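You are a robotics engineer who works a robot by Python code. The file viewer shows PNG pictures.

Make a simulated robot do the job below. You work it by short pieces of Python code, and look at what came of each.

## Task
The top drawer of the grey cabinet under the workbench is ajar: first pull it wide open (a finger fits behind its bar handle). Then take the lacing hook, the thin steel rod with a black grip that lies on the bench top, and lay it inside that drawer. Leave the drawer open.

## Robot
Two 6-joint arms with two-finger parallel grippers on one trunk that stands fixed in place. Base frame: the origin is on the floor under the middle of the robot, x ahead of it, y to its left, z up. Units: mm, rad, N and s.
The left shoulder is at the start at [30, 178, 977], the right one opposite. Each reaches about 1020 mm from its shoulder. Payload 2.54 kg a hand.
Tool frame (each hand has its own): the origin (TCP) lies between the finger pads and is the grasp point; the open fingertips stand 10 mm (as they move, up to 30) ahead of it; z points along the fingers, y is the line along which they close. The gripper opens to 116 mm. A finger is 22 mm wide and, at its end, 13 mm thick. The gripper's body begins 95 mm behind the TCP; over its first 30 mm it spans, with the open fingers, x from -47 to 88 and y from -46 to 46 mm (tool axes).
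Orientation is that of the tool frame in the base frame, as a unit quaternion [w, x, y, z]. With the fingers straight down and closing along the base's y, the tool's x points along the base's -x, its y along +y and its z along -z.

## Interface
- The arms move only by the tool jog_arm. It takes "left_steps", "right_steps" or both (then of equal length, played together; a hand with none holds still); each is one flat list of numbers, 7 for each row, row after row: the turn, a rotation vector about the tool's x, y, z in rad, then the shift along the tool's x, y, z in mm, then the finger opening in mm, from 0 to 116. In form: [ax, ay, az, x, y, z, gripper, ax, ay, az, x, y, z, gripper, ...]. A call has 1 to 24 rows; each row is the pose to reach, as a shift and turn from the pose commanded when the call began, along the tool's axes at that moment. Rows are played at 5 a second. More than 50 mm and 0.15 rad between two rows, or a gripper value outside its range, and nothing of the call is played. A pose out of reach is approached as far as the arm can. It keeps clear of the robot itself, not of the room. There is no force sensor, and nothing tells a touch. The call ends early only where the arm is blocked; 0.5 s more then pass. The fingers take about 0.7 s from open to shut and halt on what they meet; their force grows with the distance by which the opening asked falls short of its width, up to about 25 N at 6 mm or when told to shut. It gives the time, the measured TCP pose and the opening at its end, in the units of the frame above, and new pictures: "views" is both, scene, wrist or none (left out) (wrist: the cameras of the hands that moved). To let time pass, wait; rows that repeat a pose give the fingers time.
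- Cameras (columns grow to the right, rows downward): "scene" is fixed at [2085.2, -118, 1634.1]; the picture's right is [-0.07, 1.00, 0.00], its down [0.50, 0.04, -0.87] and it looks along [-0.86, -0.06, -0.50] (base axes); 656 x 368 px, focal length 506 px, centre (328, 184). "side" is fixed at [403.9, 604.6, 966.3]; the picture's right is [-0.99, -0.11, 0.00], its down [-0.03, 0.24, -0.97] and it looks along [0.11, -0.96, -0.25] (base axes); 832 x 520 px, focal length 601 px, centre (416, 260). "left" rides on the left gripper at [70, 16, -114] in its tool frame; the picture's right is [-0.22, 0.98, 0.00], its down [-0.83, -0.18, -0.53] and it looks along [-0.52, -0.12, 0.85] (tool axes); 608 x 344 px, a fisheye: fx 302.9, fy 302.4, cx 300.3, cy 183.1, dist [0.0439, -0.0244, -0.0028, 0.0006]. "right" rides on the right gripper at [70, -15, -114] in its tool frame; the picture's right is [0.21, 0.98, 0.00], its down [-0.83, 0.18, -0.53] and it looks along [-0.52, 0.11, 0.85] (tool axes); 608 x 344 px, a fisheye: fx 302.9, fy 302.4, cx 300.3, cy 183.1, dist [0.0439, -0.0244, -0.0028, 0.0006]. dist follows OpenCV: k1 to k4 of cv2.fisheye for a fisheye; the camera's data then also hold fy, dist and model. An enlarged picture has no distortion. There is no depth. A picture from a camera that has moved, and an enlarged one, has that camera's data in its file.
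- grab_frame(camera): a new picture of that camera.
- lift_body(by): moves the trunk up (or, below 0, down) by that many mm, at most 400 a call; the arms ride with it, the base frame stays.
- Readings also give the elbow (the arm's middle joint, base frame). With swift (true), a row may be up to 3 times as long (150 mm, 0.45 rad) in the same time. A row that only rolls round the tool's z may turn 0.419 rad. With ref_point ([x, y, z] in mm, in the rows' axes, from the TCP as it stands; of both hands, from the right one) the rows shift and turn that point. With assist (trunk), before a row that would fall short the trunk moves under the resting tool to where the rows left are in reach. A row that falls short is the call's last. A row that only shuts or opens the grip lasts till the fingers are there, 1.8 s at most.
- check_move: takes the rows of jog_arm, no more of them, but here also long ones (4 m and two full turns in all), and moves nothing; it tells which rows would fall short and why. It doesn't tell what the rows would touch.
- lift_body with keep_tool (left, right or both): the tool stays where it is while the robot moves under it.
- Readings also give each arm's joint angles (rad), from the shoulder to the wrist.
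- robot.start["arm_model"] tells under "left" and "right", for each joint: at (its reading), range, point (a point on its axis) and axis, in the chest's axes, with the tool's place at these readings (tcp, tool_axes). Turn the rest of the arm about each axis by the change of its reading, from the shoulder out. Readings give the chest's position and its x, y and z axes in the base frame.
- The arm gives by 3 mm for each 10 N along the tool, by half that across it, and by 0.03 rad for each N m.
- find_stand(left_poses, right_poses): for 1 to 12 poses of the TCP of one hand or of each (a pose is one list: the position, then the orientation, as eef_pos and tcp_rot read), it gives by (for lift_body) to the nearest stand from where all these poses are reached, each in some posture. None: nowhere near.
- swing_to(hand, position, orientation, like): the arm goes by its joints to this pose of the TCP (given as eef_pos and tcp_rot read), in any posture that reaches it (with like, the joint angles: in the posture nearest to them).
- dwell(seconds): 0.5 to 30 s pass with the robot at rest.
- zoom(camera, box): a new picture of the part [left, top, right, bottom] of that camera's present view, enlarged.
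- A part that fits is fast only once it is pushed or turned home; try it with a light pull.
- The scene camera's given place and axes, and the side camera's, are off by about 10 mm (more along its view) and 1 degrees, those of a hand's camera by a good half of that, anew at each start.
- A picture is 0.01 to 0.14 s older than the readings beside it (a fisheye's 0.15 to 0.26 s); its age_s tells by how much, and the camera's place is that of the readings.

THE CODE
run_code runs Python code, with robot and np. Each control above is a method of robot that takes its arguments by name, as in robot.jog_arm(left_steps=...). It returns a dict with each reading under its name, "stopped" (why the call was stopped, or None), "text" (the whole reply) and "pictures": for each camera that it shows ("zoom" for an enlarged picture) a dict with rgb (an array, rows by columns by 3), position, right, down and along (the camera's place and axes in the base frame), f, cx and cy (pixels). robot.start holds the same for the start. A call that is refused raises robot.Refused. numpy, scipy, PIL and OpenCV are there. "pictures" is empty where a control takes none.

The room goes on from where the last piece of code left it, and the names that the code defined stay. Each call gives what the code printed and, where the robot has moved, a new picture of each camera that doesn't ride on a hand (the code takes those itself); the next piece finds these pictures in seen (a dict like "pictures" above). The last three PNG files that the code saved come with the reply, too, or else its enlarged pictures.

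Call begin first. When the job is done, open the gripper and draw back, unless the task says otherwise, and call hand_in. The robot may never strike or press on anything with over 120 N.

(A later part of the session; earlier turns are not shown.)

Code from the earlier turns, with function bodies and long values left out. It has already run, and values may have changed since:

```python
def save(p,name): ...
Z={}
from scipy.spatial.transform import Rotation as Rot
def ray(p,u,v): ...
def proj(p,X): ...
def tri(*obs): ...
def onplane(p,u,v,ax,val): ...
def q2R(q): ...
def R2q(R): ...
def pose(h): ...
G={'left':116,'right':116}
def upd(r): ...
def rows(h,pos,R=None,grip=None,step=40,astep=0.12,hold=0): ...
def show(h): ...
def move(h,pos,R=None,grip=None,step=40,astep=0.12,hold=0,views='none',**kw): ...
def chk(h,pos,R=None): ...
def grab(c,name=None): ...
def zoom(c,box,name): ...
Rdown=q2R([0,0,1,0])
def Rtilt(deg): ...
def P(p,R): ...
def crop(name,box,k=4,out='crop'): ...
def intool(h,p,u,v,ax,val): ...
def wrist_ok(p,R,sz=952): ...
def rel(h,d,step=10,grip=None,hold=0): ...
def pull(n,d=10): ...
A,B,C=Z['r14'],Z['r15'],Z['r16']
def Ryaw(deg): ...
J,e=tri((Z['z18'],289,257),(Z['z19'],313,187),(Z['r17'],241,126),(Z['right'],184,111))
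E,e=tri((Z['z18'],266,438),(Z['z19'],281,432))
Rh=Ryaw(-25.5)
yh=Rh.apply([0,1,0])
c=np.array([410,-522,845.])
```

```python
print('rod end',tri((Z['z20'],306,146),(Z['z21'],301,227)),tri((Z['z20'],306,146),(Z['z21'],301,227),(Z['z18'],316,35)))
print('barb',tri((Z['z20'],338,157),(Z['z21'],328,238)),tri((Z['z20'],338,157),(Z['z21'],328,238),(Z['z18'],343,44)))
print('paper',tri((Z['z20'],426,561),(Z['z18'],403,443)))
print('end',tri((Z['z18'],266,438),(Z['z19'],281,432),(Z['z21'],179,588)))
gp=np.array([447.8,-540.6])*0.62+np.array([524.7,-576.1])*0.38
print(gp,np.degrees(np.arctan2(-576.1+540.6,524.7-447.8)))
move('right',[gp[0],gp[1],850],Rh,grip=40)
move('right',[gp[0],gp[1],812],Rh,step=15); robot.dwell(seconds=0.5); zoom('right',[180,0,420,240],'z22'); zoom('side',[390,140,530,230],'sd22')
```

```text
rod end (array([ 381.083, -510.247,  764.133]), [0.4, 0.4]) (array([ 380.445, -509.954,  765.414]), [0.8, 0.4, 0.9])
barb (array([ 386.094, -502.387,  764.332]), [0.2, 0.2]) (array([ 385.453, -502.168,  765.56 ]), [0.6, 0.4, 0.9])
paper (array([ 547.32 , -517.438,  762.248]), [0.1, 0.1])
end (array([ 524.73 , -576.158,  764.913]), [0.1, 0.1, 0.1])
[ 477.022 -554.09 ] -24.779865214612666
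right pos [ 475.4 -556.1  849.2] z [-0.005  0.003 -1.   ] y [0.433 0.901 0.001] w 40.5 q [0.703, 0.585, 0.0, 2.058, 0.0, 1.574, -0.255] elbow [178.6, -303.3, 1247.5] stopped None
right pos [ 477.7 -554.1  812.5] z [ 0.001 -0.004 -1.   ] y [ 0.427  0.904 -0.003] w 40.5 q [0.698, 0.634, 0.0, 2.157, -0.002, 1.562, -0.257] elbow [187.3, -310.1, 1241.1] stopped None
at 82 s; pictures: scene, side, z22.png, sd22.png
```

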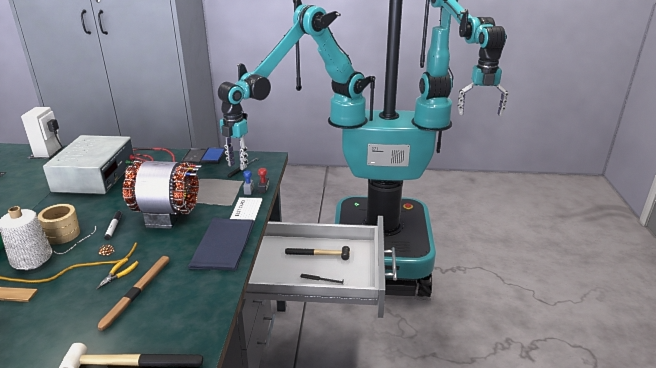

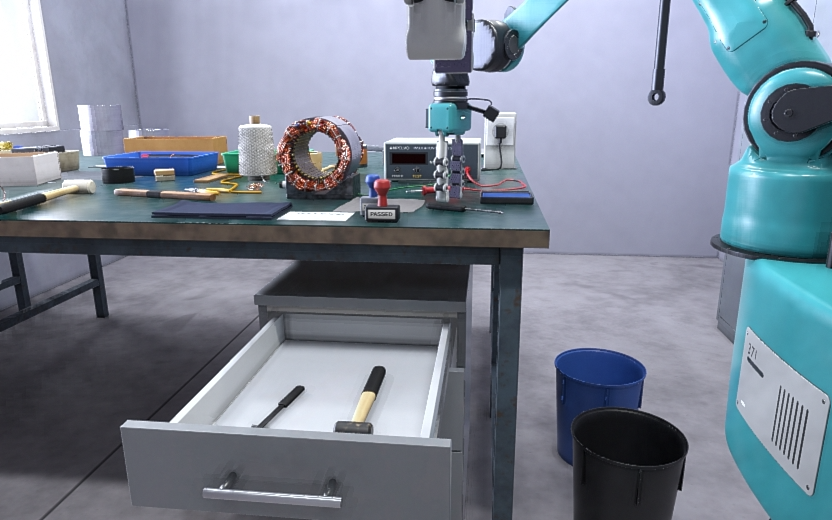

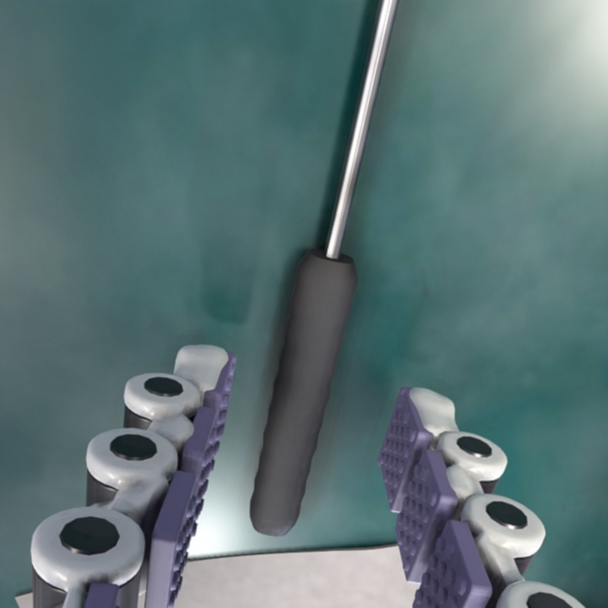

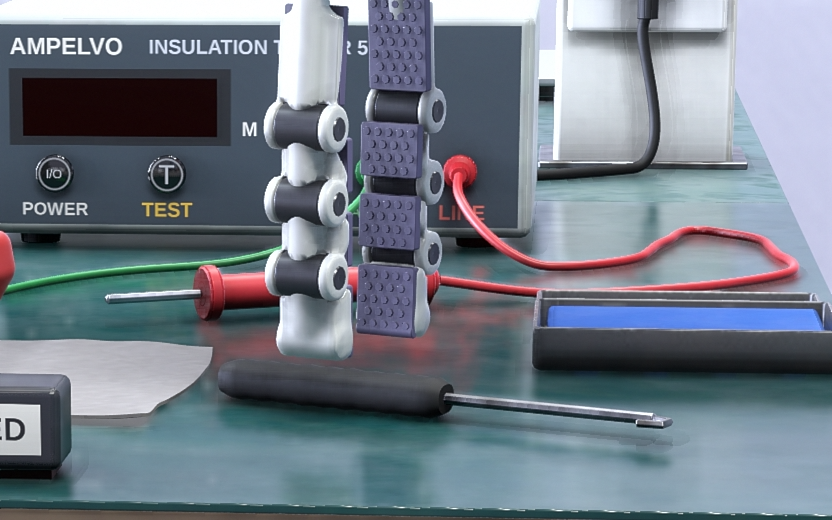

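```python
move('right',[gp[0],gp[1],795.3],Rh,grip=30,step=6,hold=1); zoom('side',[390,140,530,230],'sd23')
p0,R0=pose('right')
r=upd(robot.jog_arm(right_steps=[0,0,0,0,0,0,20]+[0,0,0,0,0,0,0]*3,views='none')); G['right']=0; show('right')
zoom('right',[180,0,420,240],'z24'); zoom('side',[390,140,530,230],'sd24')
```

```text
right pos [ 478.7 -553.8  795.6] z [ 0.002 -0.002 -1.   ] y [ 0.436  0.9   -0.002] w 30.4 q [0.7, 0.661, 0.0, 2.199, -0.002, 1.566, -0.25] elbow [196.8, -318.6, 1236.8] stopped None
right pos [ 478.2 -553.5  795.6] z [-0.    -0.002 -1.   ] y [ 0.436  0.9   -0.002] w 16.2 q [0.7, 0.661, 0.0, 2.199, 0.0, 1.567, -0.25] elbow [196.8, -318.6, 1236.8] stopped None
at 84 s; pictures: scene, side, sd23.png, z24.png, sd24.png
```

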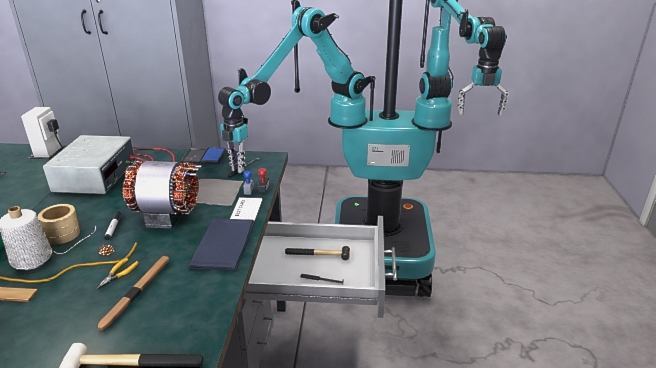

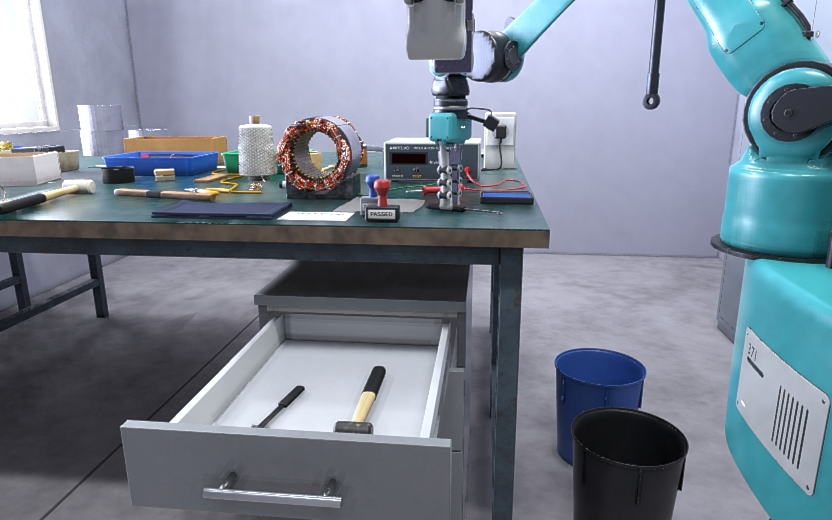

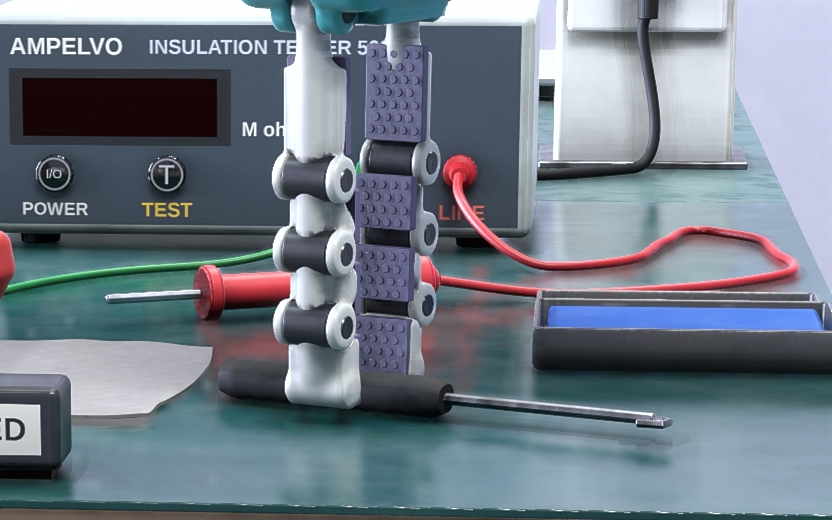

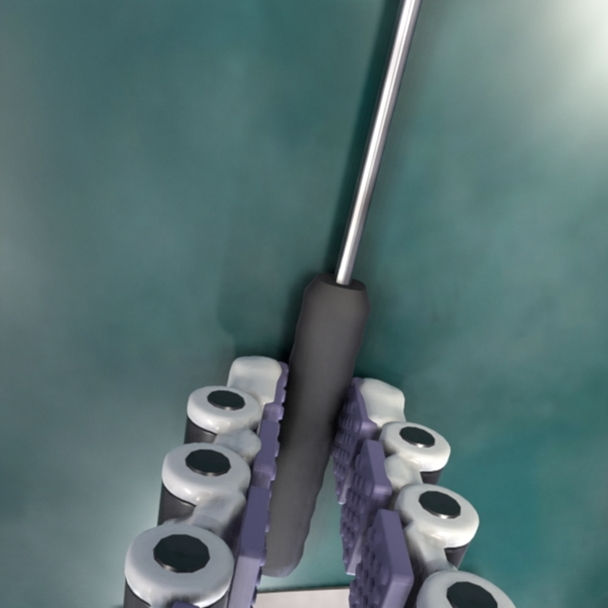

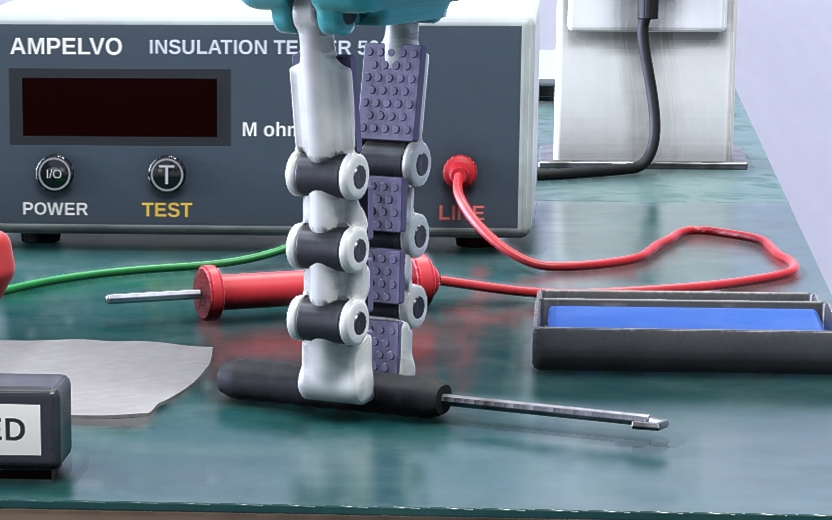

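```python
r=upd(robot.jog_arm(right_steps=[0,0,0,0,0,0,28]*2+[0,0,0,0,0,3.5,28]*3+[0,0,0,0,0,3.5,20]+[0,0,0,0,0,3.5,0]*3,views='none')); G['right']=0; show('right')
zoom('side',[390,140,530,230],'sd25')
rel('right',[0,0,25],step=8)
zoom('right',[180,0,420,240],'z26'); zoom('side',[390,140,530,230],'sd26')
```

```text
right pos [ 476.3 -553.6  790.7] z [-0.004  0.001 -1.   ] y [ 0.435  0.901 -0.001] w 16.2 q [0.7, 0.67, 0.0, 2.206, 0.0, 1.571, -0.25] elbow [197.3, -320.3, 1235.8] stopped None
right pos [ 477.7 -555.   817.2] z [-0.004  0.001 -1.   ] y [ 0.435  0.901 -0.001] w 16.2 q [0.7, 0.632, 0.0, 2.142, 0.0, 1.571, -0.248] elbow [190.8, -311.0, 1239.8] stopped None
  moved [ 1.4 -1.4 26.5] asked [0, 0, 25]
at 88 s; pictures: scene, side, sd25.png, z26.png, sd26.png
```

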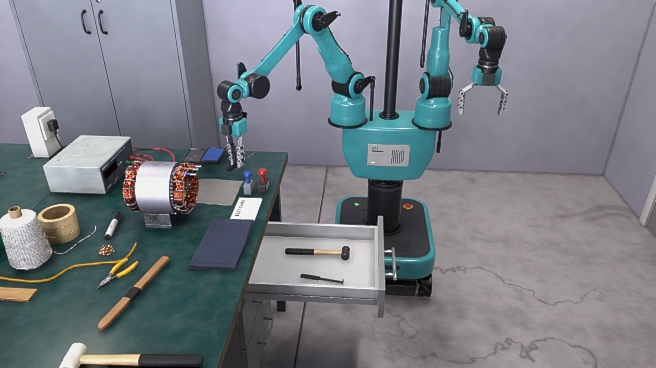

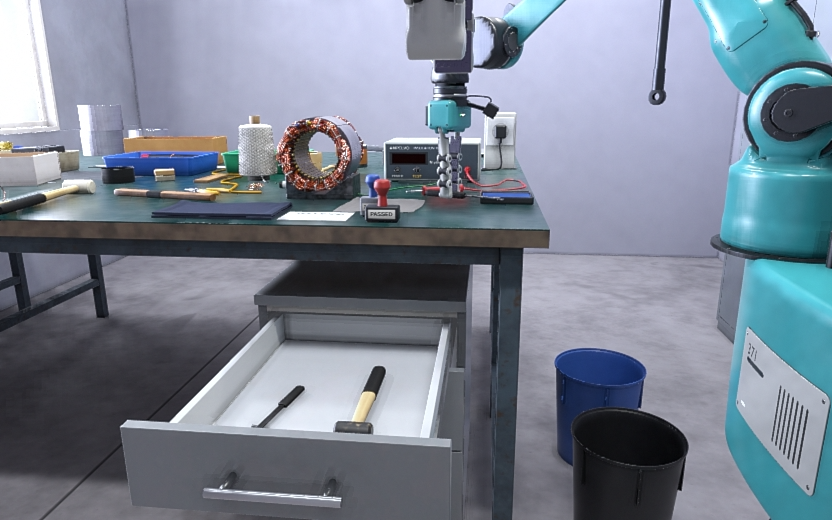

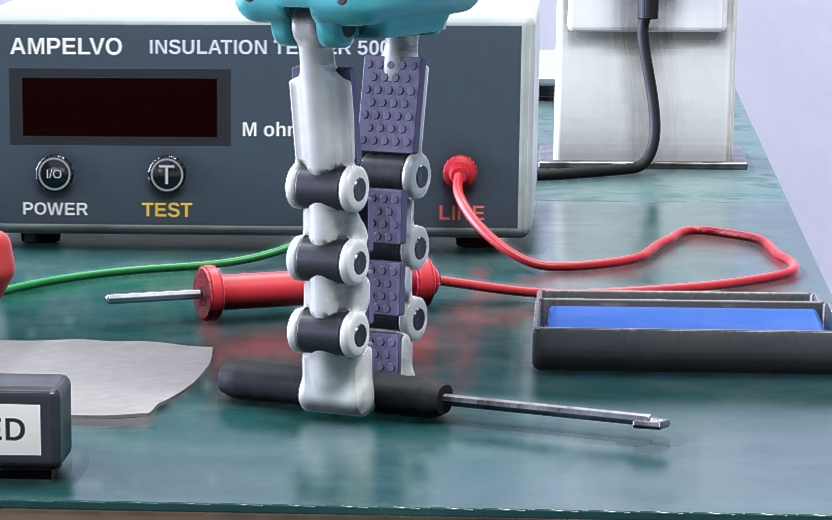

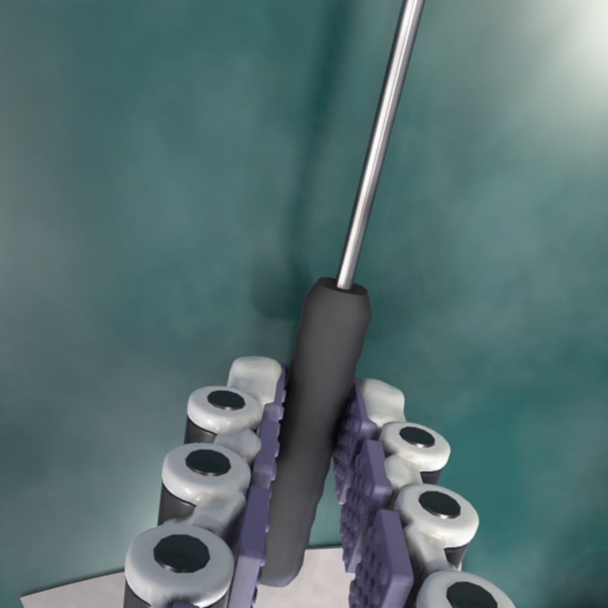

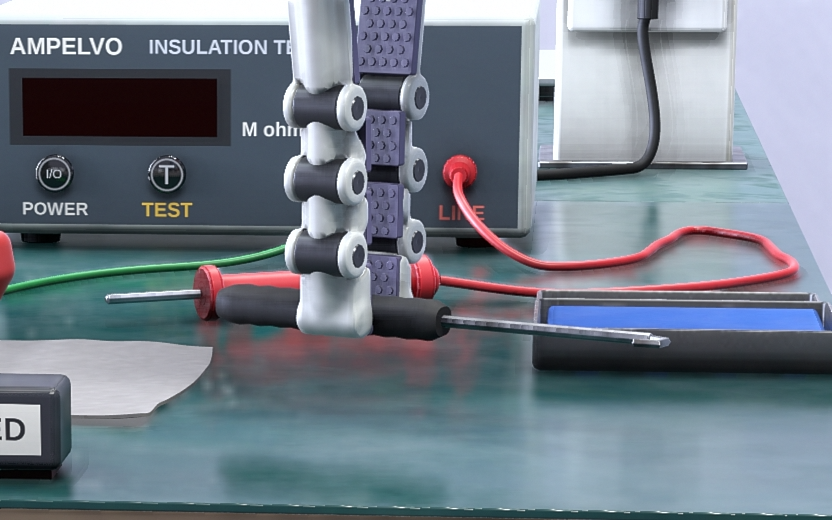

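```python
rel('right',[0,0,95],step=20)
Rp=Ryaw(-90)
chk('right',[560,-270,910],Rp)
move('right',[560,-270,910],Rp,step=25,astep=0.09)
chk('right',[653,-265,515],Rp)
move('right',[653,-265,620],Rp,step=25); robot.dwell(seconds=0.5)
grab('right','r27')
```

```text
right pos [ 478.4 -553.9  911.2] z [-0.004 -0.001 -1.   ] y [ 0.435  0.901 -0.003] w 16.2 q [0.7, 0.511, 0.0, 1.897, 0.0, 1.571, -0.25] elbow [160.8, -291.2, 1262.8] stopped None
  moved [ 0.7  1.1 94. ] asked [0, 0, 95]
every row is in reach
right pos [ 558.9 -270.7  910.4] z [ 0.008  0.006 -1.   ] y [1.    0.003 0.008] w 16.2 q [0.178, 0.379, 0.0, 1.969, 0.007, 1.562, 1.389] elbow [158.3, -204.3, 1281.8] stopped None
every row is in reach
right pos [ 651.5 -266.   620. ] z [ 0.001 -0.004 -1.   ] y [ 1.    -0.003  0.001] w 16.2 q [0.14, 1.094, 0.0, 2.438, -0.003, 1.567, 1.435] elbow [341.5, -222.4, 1116.6] stopped None
at 97 s; pictures: scene, side, r27.png
```

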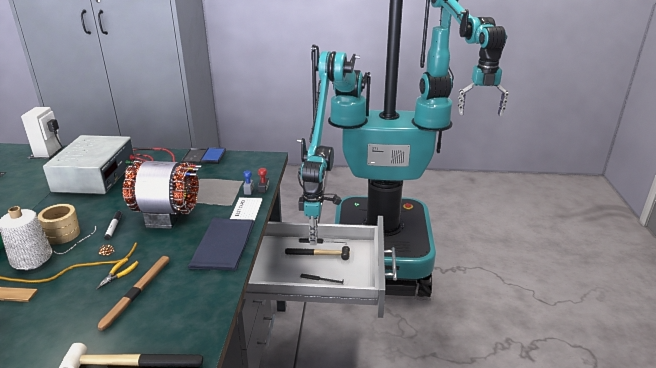

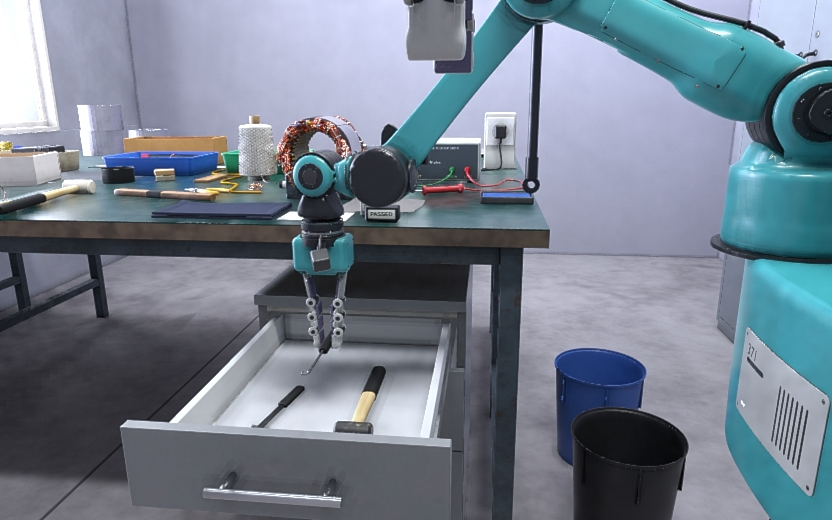

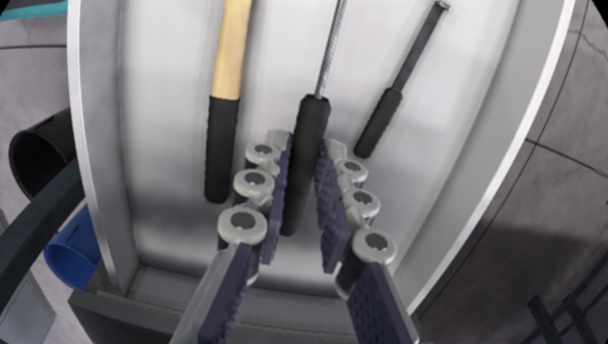

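```python
zoom('right',[290,0,490,200],'z27')
move('right',[653,-265,560],Rp,step=15); robot.dwell(seconds=0.5)
grab('right','r28'); zoom('right',[290,0,490,200],'z28'); zoom('side',[250,330,410,440],'sd28')
```

```text
right pos [ 652.4 -265.1  561.4] z [ 0.001 -0.004 -1.   ] y [ 1.    -0.003  0.001] w 16.2 q [0.138, 1.232, 0.0, 2.512, -0.002, 1.567, 1.435] elbow [359.7, -224.3, 1076.5] stopped None
at 99 s; pictures: scene, side, r28.png, z28.png, sd28.png
```

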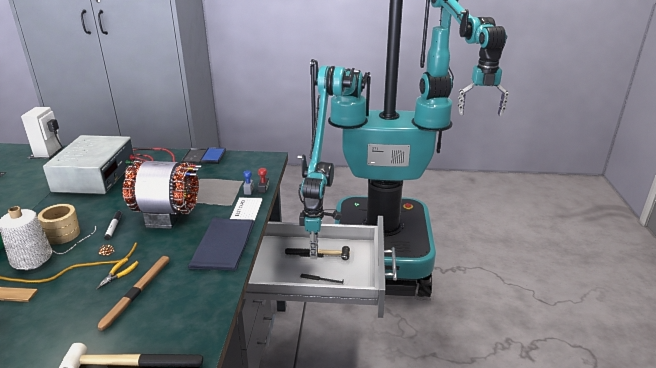

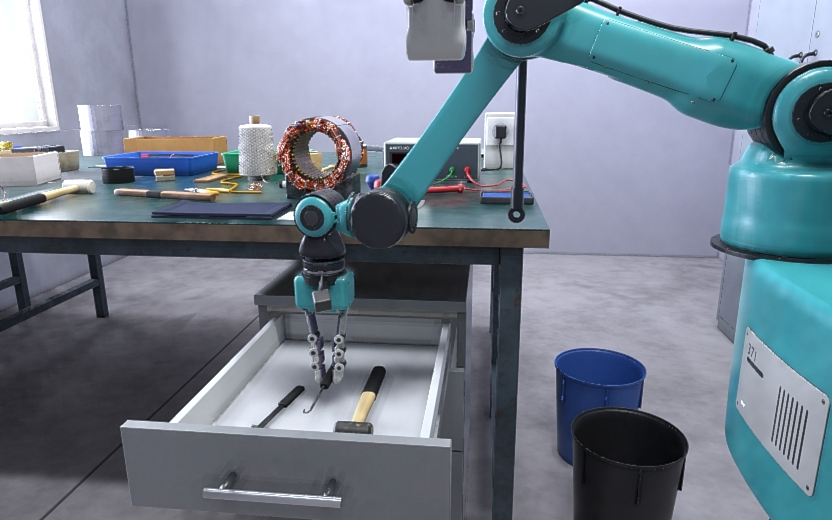

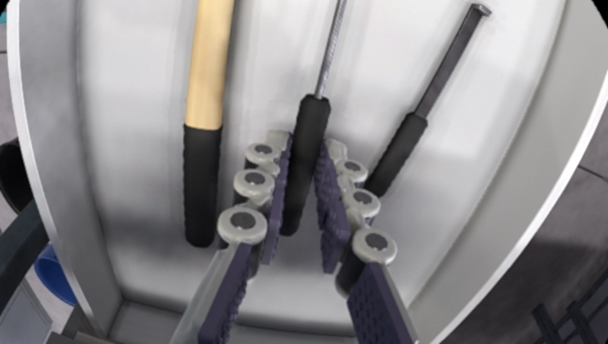

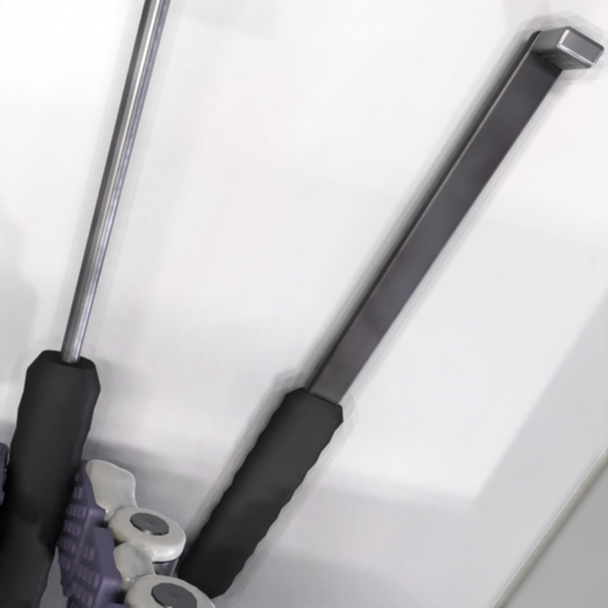

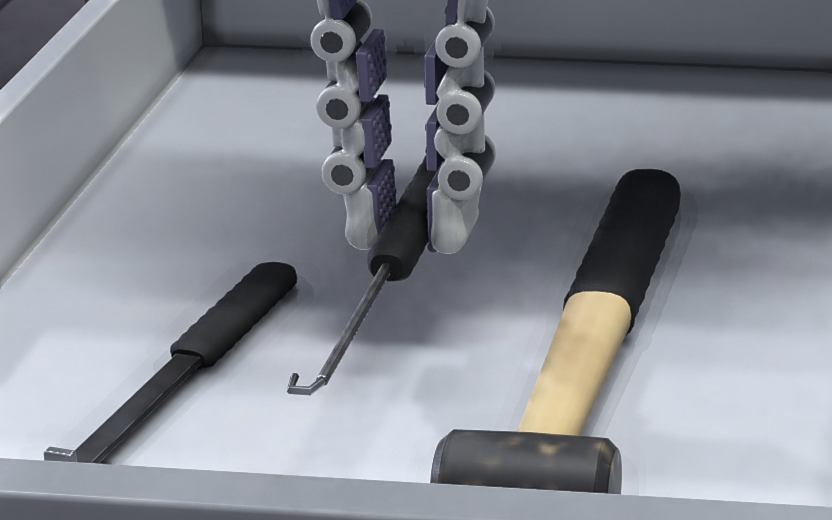

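```python
X,e=tri((Z['r14'],145,117),(Z['r16'],288,205),(Z['z28'],325,396),(Z['r27'],395,90)); print(X,e)
print(tri((Z['z28'],325,396),(Z['r27'],395,90)))
print('width',np.linalg.norm(onplane(Z['z28'],262,436,2,X[2])-onplane(Z['z28'],315,460,2,X[2])))
print('mallet joint',tri((A,126,31),(B,152,109),(C,282,114),(Z['r27'],225,98),(Z['r28'],204,128)))
print('back floor corner',tri((Z['r27'],141,266),(Z['r28'],122,300)))
# side camera cross-check, anchored on the held hook's grip/rod joint
p0,R0=pose('right'); Jh=p0+R0.apply([32,0,21.5]); o,d=ray(Z['sd28'],386,265); off=Jh-(o+d*(Jh[1]-o[1])/d[1]); print(Jh,off)
o,d=ray(Z['sd28'],188,357); print(o+d*(X[1]-o[1])/d[1]+off)
```

```text
[ 725.166 -239.64   493.019] [0.7, 3.5, 3.4, 0.8]
(array([ 717.771, -236.156,  514.691]), [0.3, 0.3])
width 17.837682448450707
mallet joint (array([ 589.869, -273.712,  502.153]), [1.9, 2.9, 3.2, 1.5, 3.9])
back floor corner (array([ 493.599, -508.823,  498.94 ]), [1.2, 1.2])
[ 652.521 -233.192  539.764] [ 9.496  0.    -6.275]
[ 724.272 -239.64   498.84 ]
at 99 s; pictures: none, as the robot has not moved
```

```python
move('right',[655,-265,526],Rp,step=8,hold=1); zoom('side',[280,360,400,440],'sd29')
for i in range(3):
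    r=upd(robot.jog_arm(right_steps=[0,0,0,0,0,2.5,0]*2,views='none')); show('right')
zoom('side',[280,360,400,440],'sd30'); zoom('right',[180,0,420,240],'z30')
```

```text
right pos [ 655.3 -264.3  524.8] z [-0.004  0.004 -1.   ] y [ 1.     0.003 -0.004] w 16.2 q [0.14, 1.325, 0.0, 2.532, 0.003, 1.573, 1.428] elbow [370.1, -225.3, 1041.6] stopped None
right pos [ 655.1 -264.5  522.6] z [-0.004  0.004 -1.   ] y [ 1.     0.003 -0.004] w 16.2 q [0.14, 1.332, 0.0, 2.534, 0.003, 1.573, 1.428] elbow [369.6, -226.2, 1041.1] stopped None
right pos [ 654.9 -264.5  521.8] z [-0.003  0.003 -1.   ] y [ 1.     0.003 -0.003] w 16.2 q [0.138, 1.337, 0.0, 2.536, 0.002, 1.573, 1.429] elbow [371.4, -223.4, 1037.8] stopped None
right pos [ 655.  -264.5  521.7] z [-0.003  0.003 -1.   ] y [ 1.     0.003 -0.003] w 16.2 q [0.138, 1.337, 0.0, 2.538, 0.002, 1.571, 1.429] elbow [371.4, -223.4, 1037.8] stopped None
at 102 s; pictures: scene, side, sd29.png, sd30.png, z30.png
```

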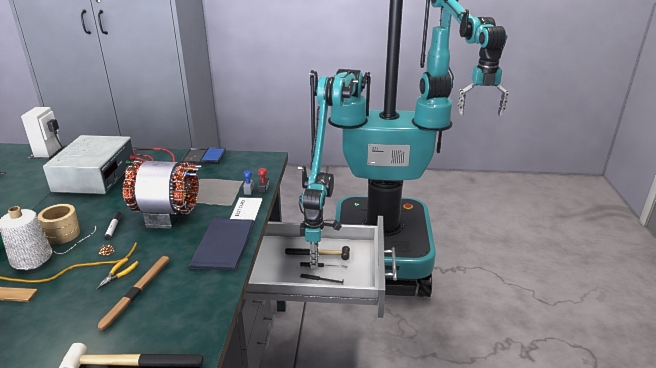

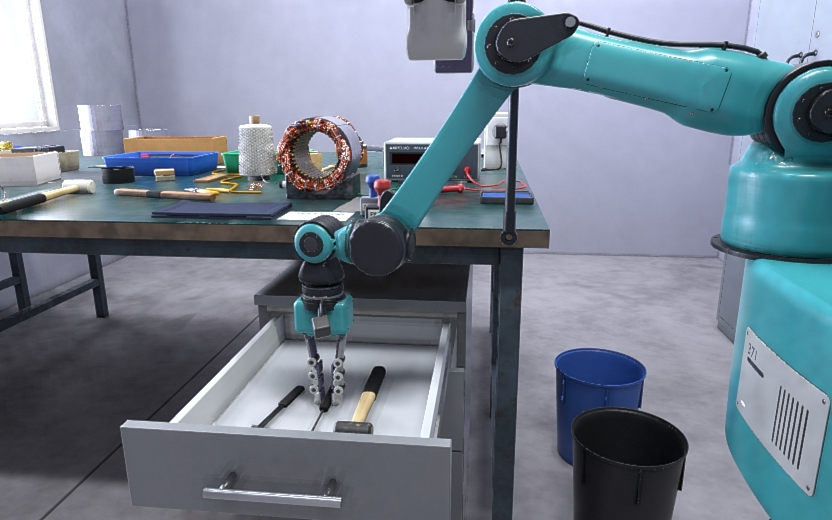

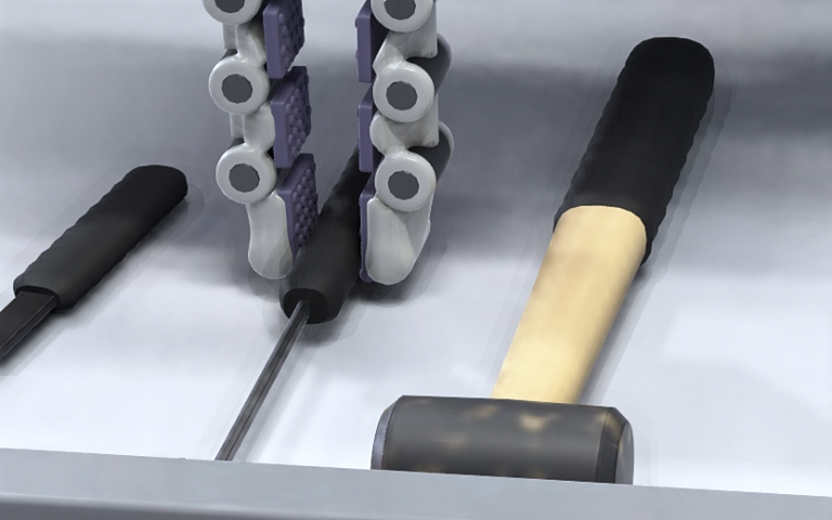

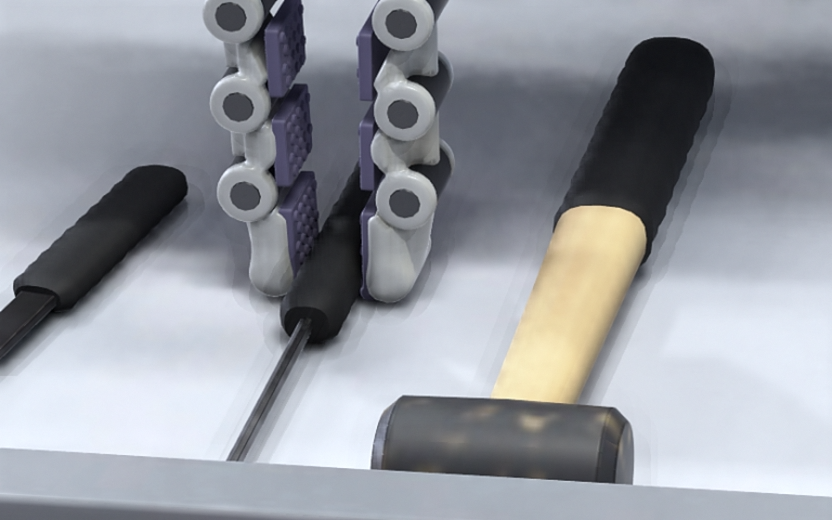

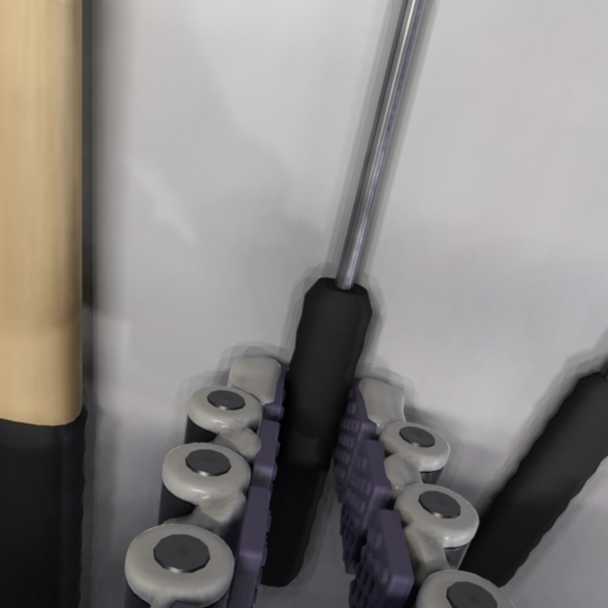

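```python
r=upd(robot.jog_arm(right_steps=[0,0,0,0,0,-4,0]*2+[0,0,0,0,0,-4,22]*2+[0,0,0,0,0,-4,34]*3,views='none')); G['right']=34; show('right')
rel('right',[0,0,40],step=10)
rel('right',[0,0,90],step=25)
move('right',[640,-200,740],Rp,grip=116,step=30); robot.dwell(seconds=1)
grab('right','r31'); zoom('scene',[220,190,440,330],'s31')
```

```text
right pos [ 654.8 -263.   522.5] z [-0.008  0.003 -1.   ] y [ 1.     0.004 -0.008] w 33.9 q [0.138, 1.337, 0.0, 2.532, 0.002, 1.574, 1.429] elbow [371.4, -223.4, 1037.8] stopped None
right pos [ 655. -265.  562.] z [-0.004  0.001 -1.   ] y [ 1.     0.003 -0.004] w 33.9 q [0.138, 1.239, 0.0, 2.499, 0.002, 1.574, 1.429] elbow [359.3, -225.9, 1072.8] stopped None
  moved [ 0.2 -2.  39.5] asked [0, 0, 40]
right pos [ 655.  -265.7  651.6] z [-0.007  0.001 -1.   ] y [ 1.     0.003 -0.007] w 33.9 q [0.14, 1.037, 0.0, 2.381, 0.002, 1.574, 1.428] elbow [329.8, -219.4, 1136.7] stopped None
  moved [ 0.  -0.7 89.6] asked [0, 0, 90]
right pos [ 639.2 -199.9  740.2] z [ 0.003  0.    -1.   ] y [1.    0.003 0.003] w 115.7 q [0.037, 0.813, 0.0, 2.271, 0.0, 1.564, 1.531] elbow [287.0, -186.7, 1198.2] stopped None
at 109 s; pictures: scene, side, r31.png, s31.png
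```

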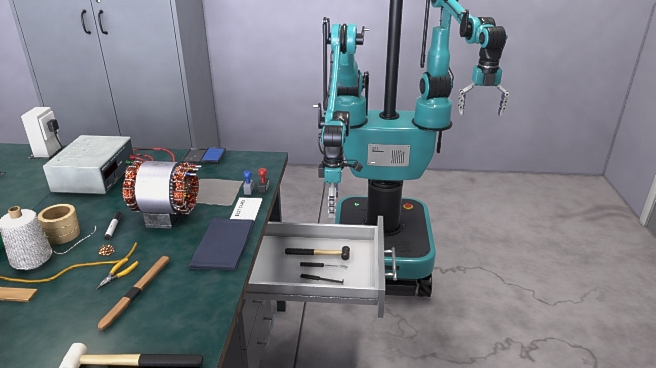

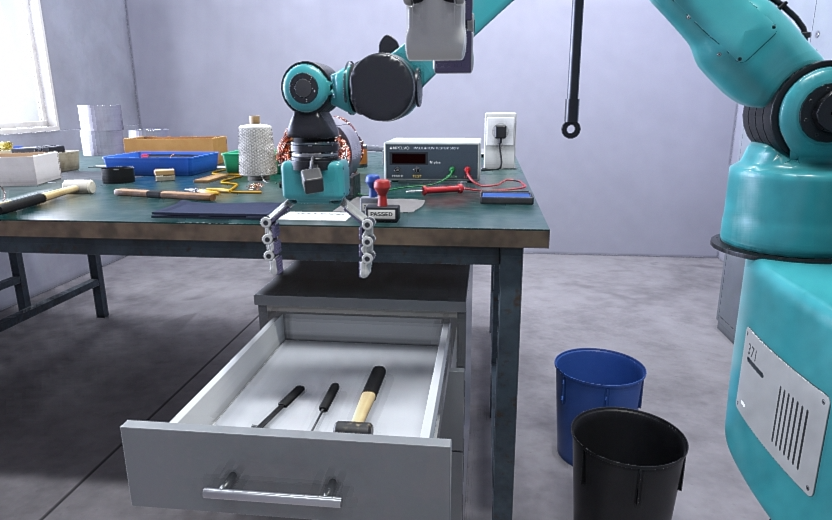

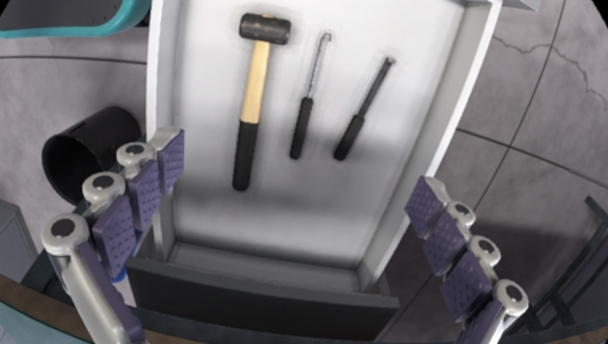

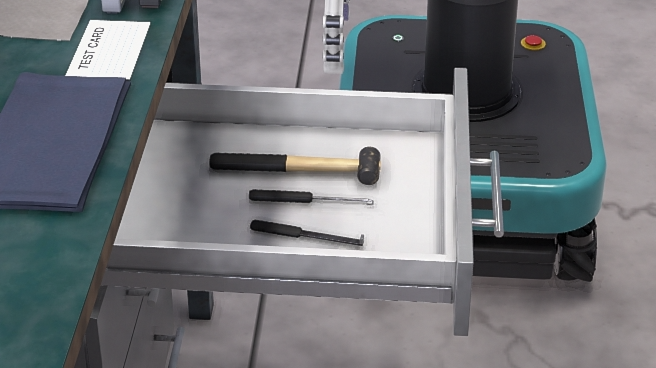

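```python
move('right',[450,-220,980],Rdown,step=30); robot.dwell(seconds=2)
zoom('scene',[150,120,430,330],'s32')
```

```text
right pos [ 449.4 -219.5  980.5] z [ 0.     0.004 -1.   ] y [0.002 1.    0.004] w 115.7 q [0.101, 0.01, 0.0, 1.824, 0.002, 1.569, -0.098] elbow [31.7, -176.8, 1306.8] stopped None
at 115 s; pictures: scene, side, s32.png
```

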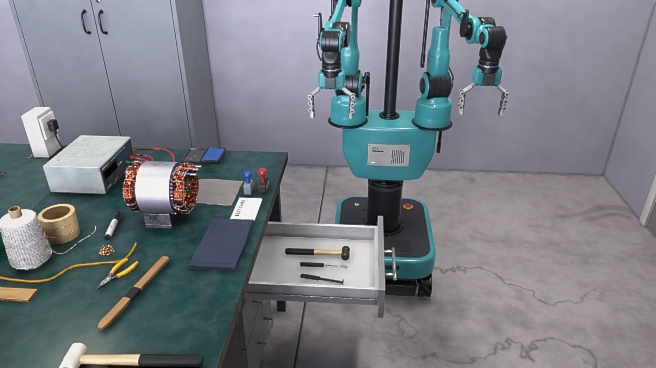

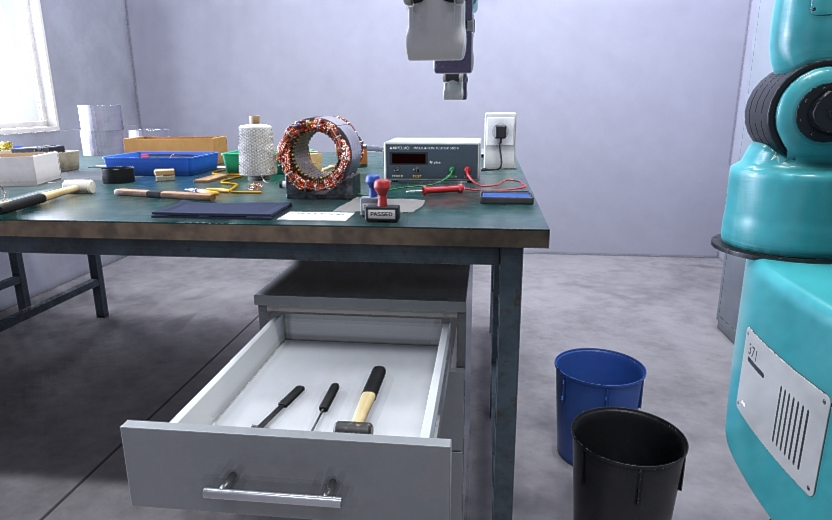

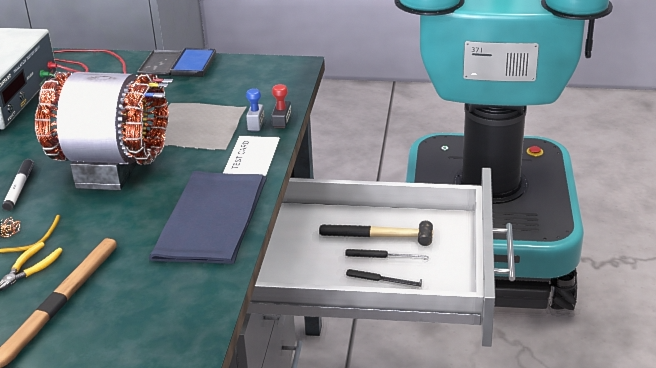

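Request:
hand_in()

```text
Handed in.
```

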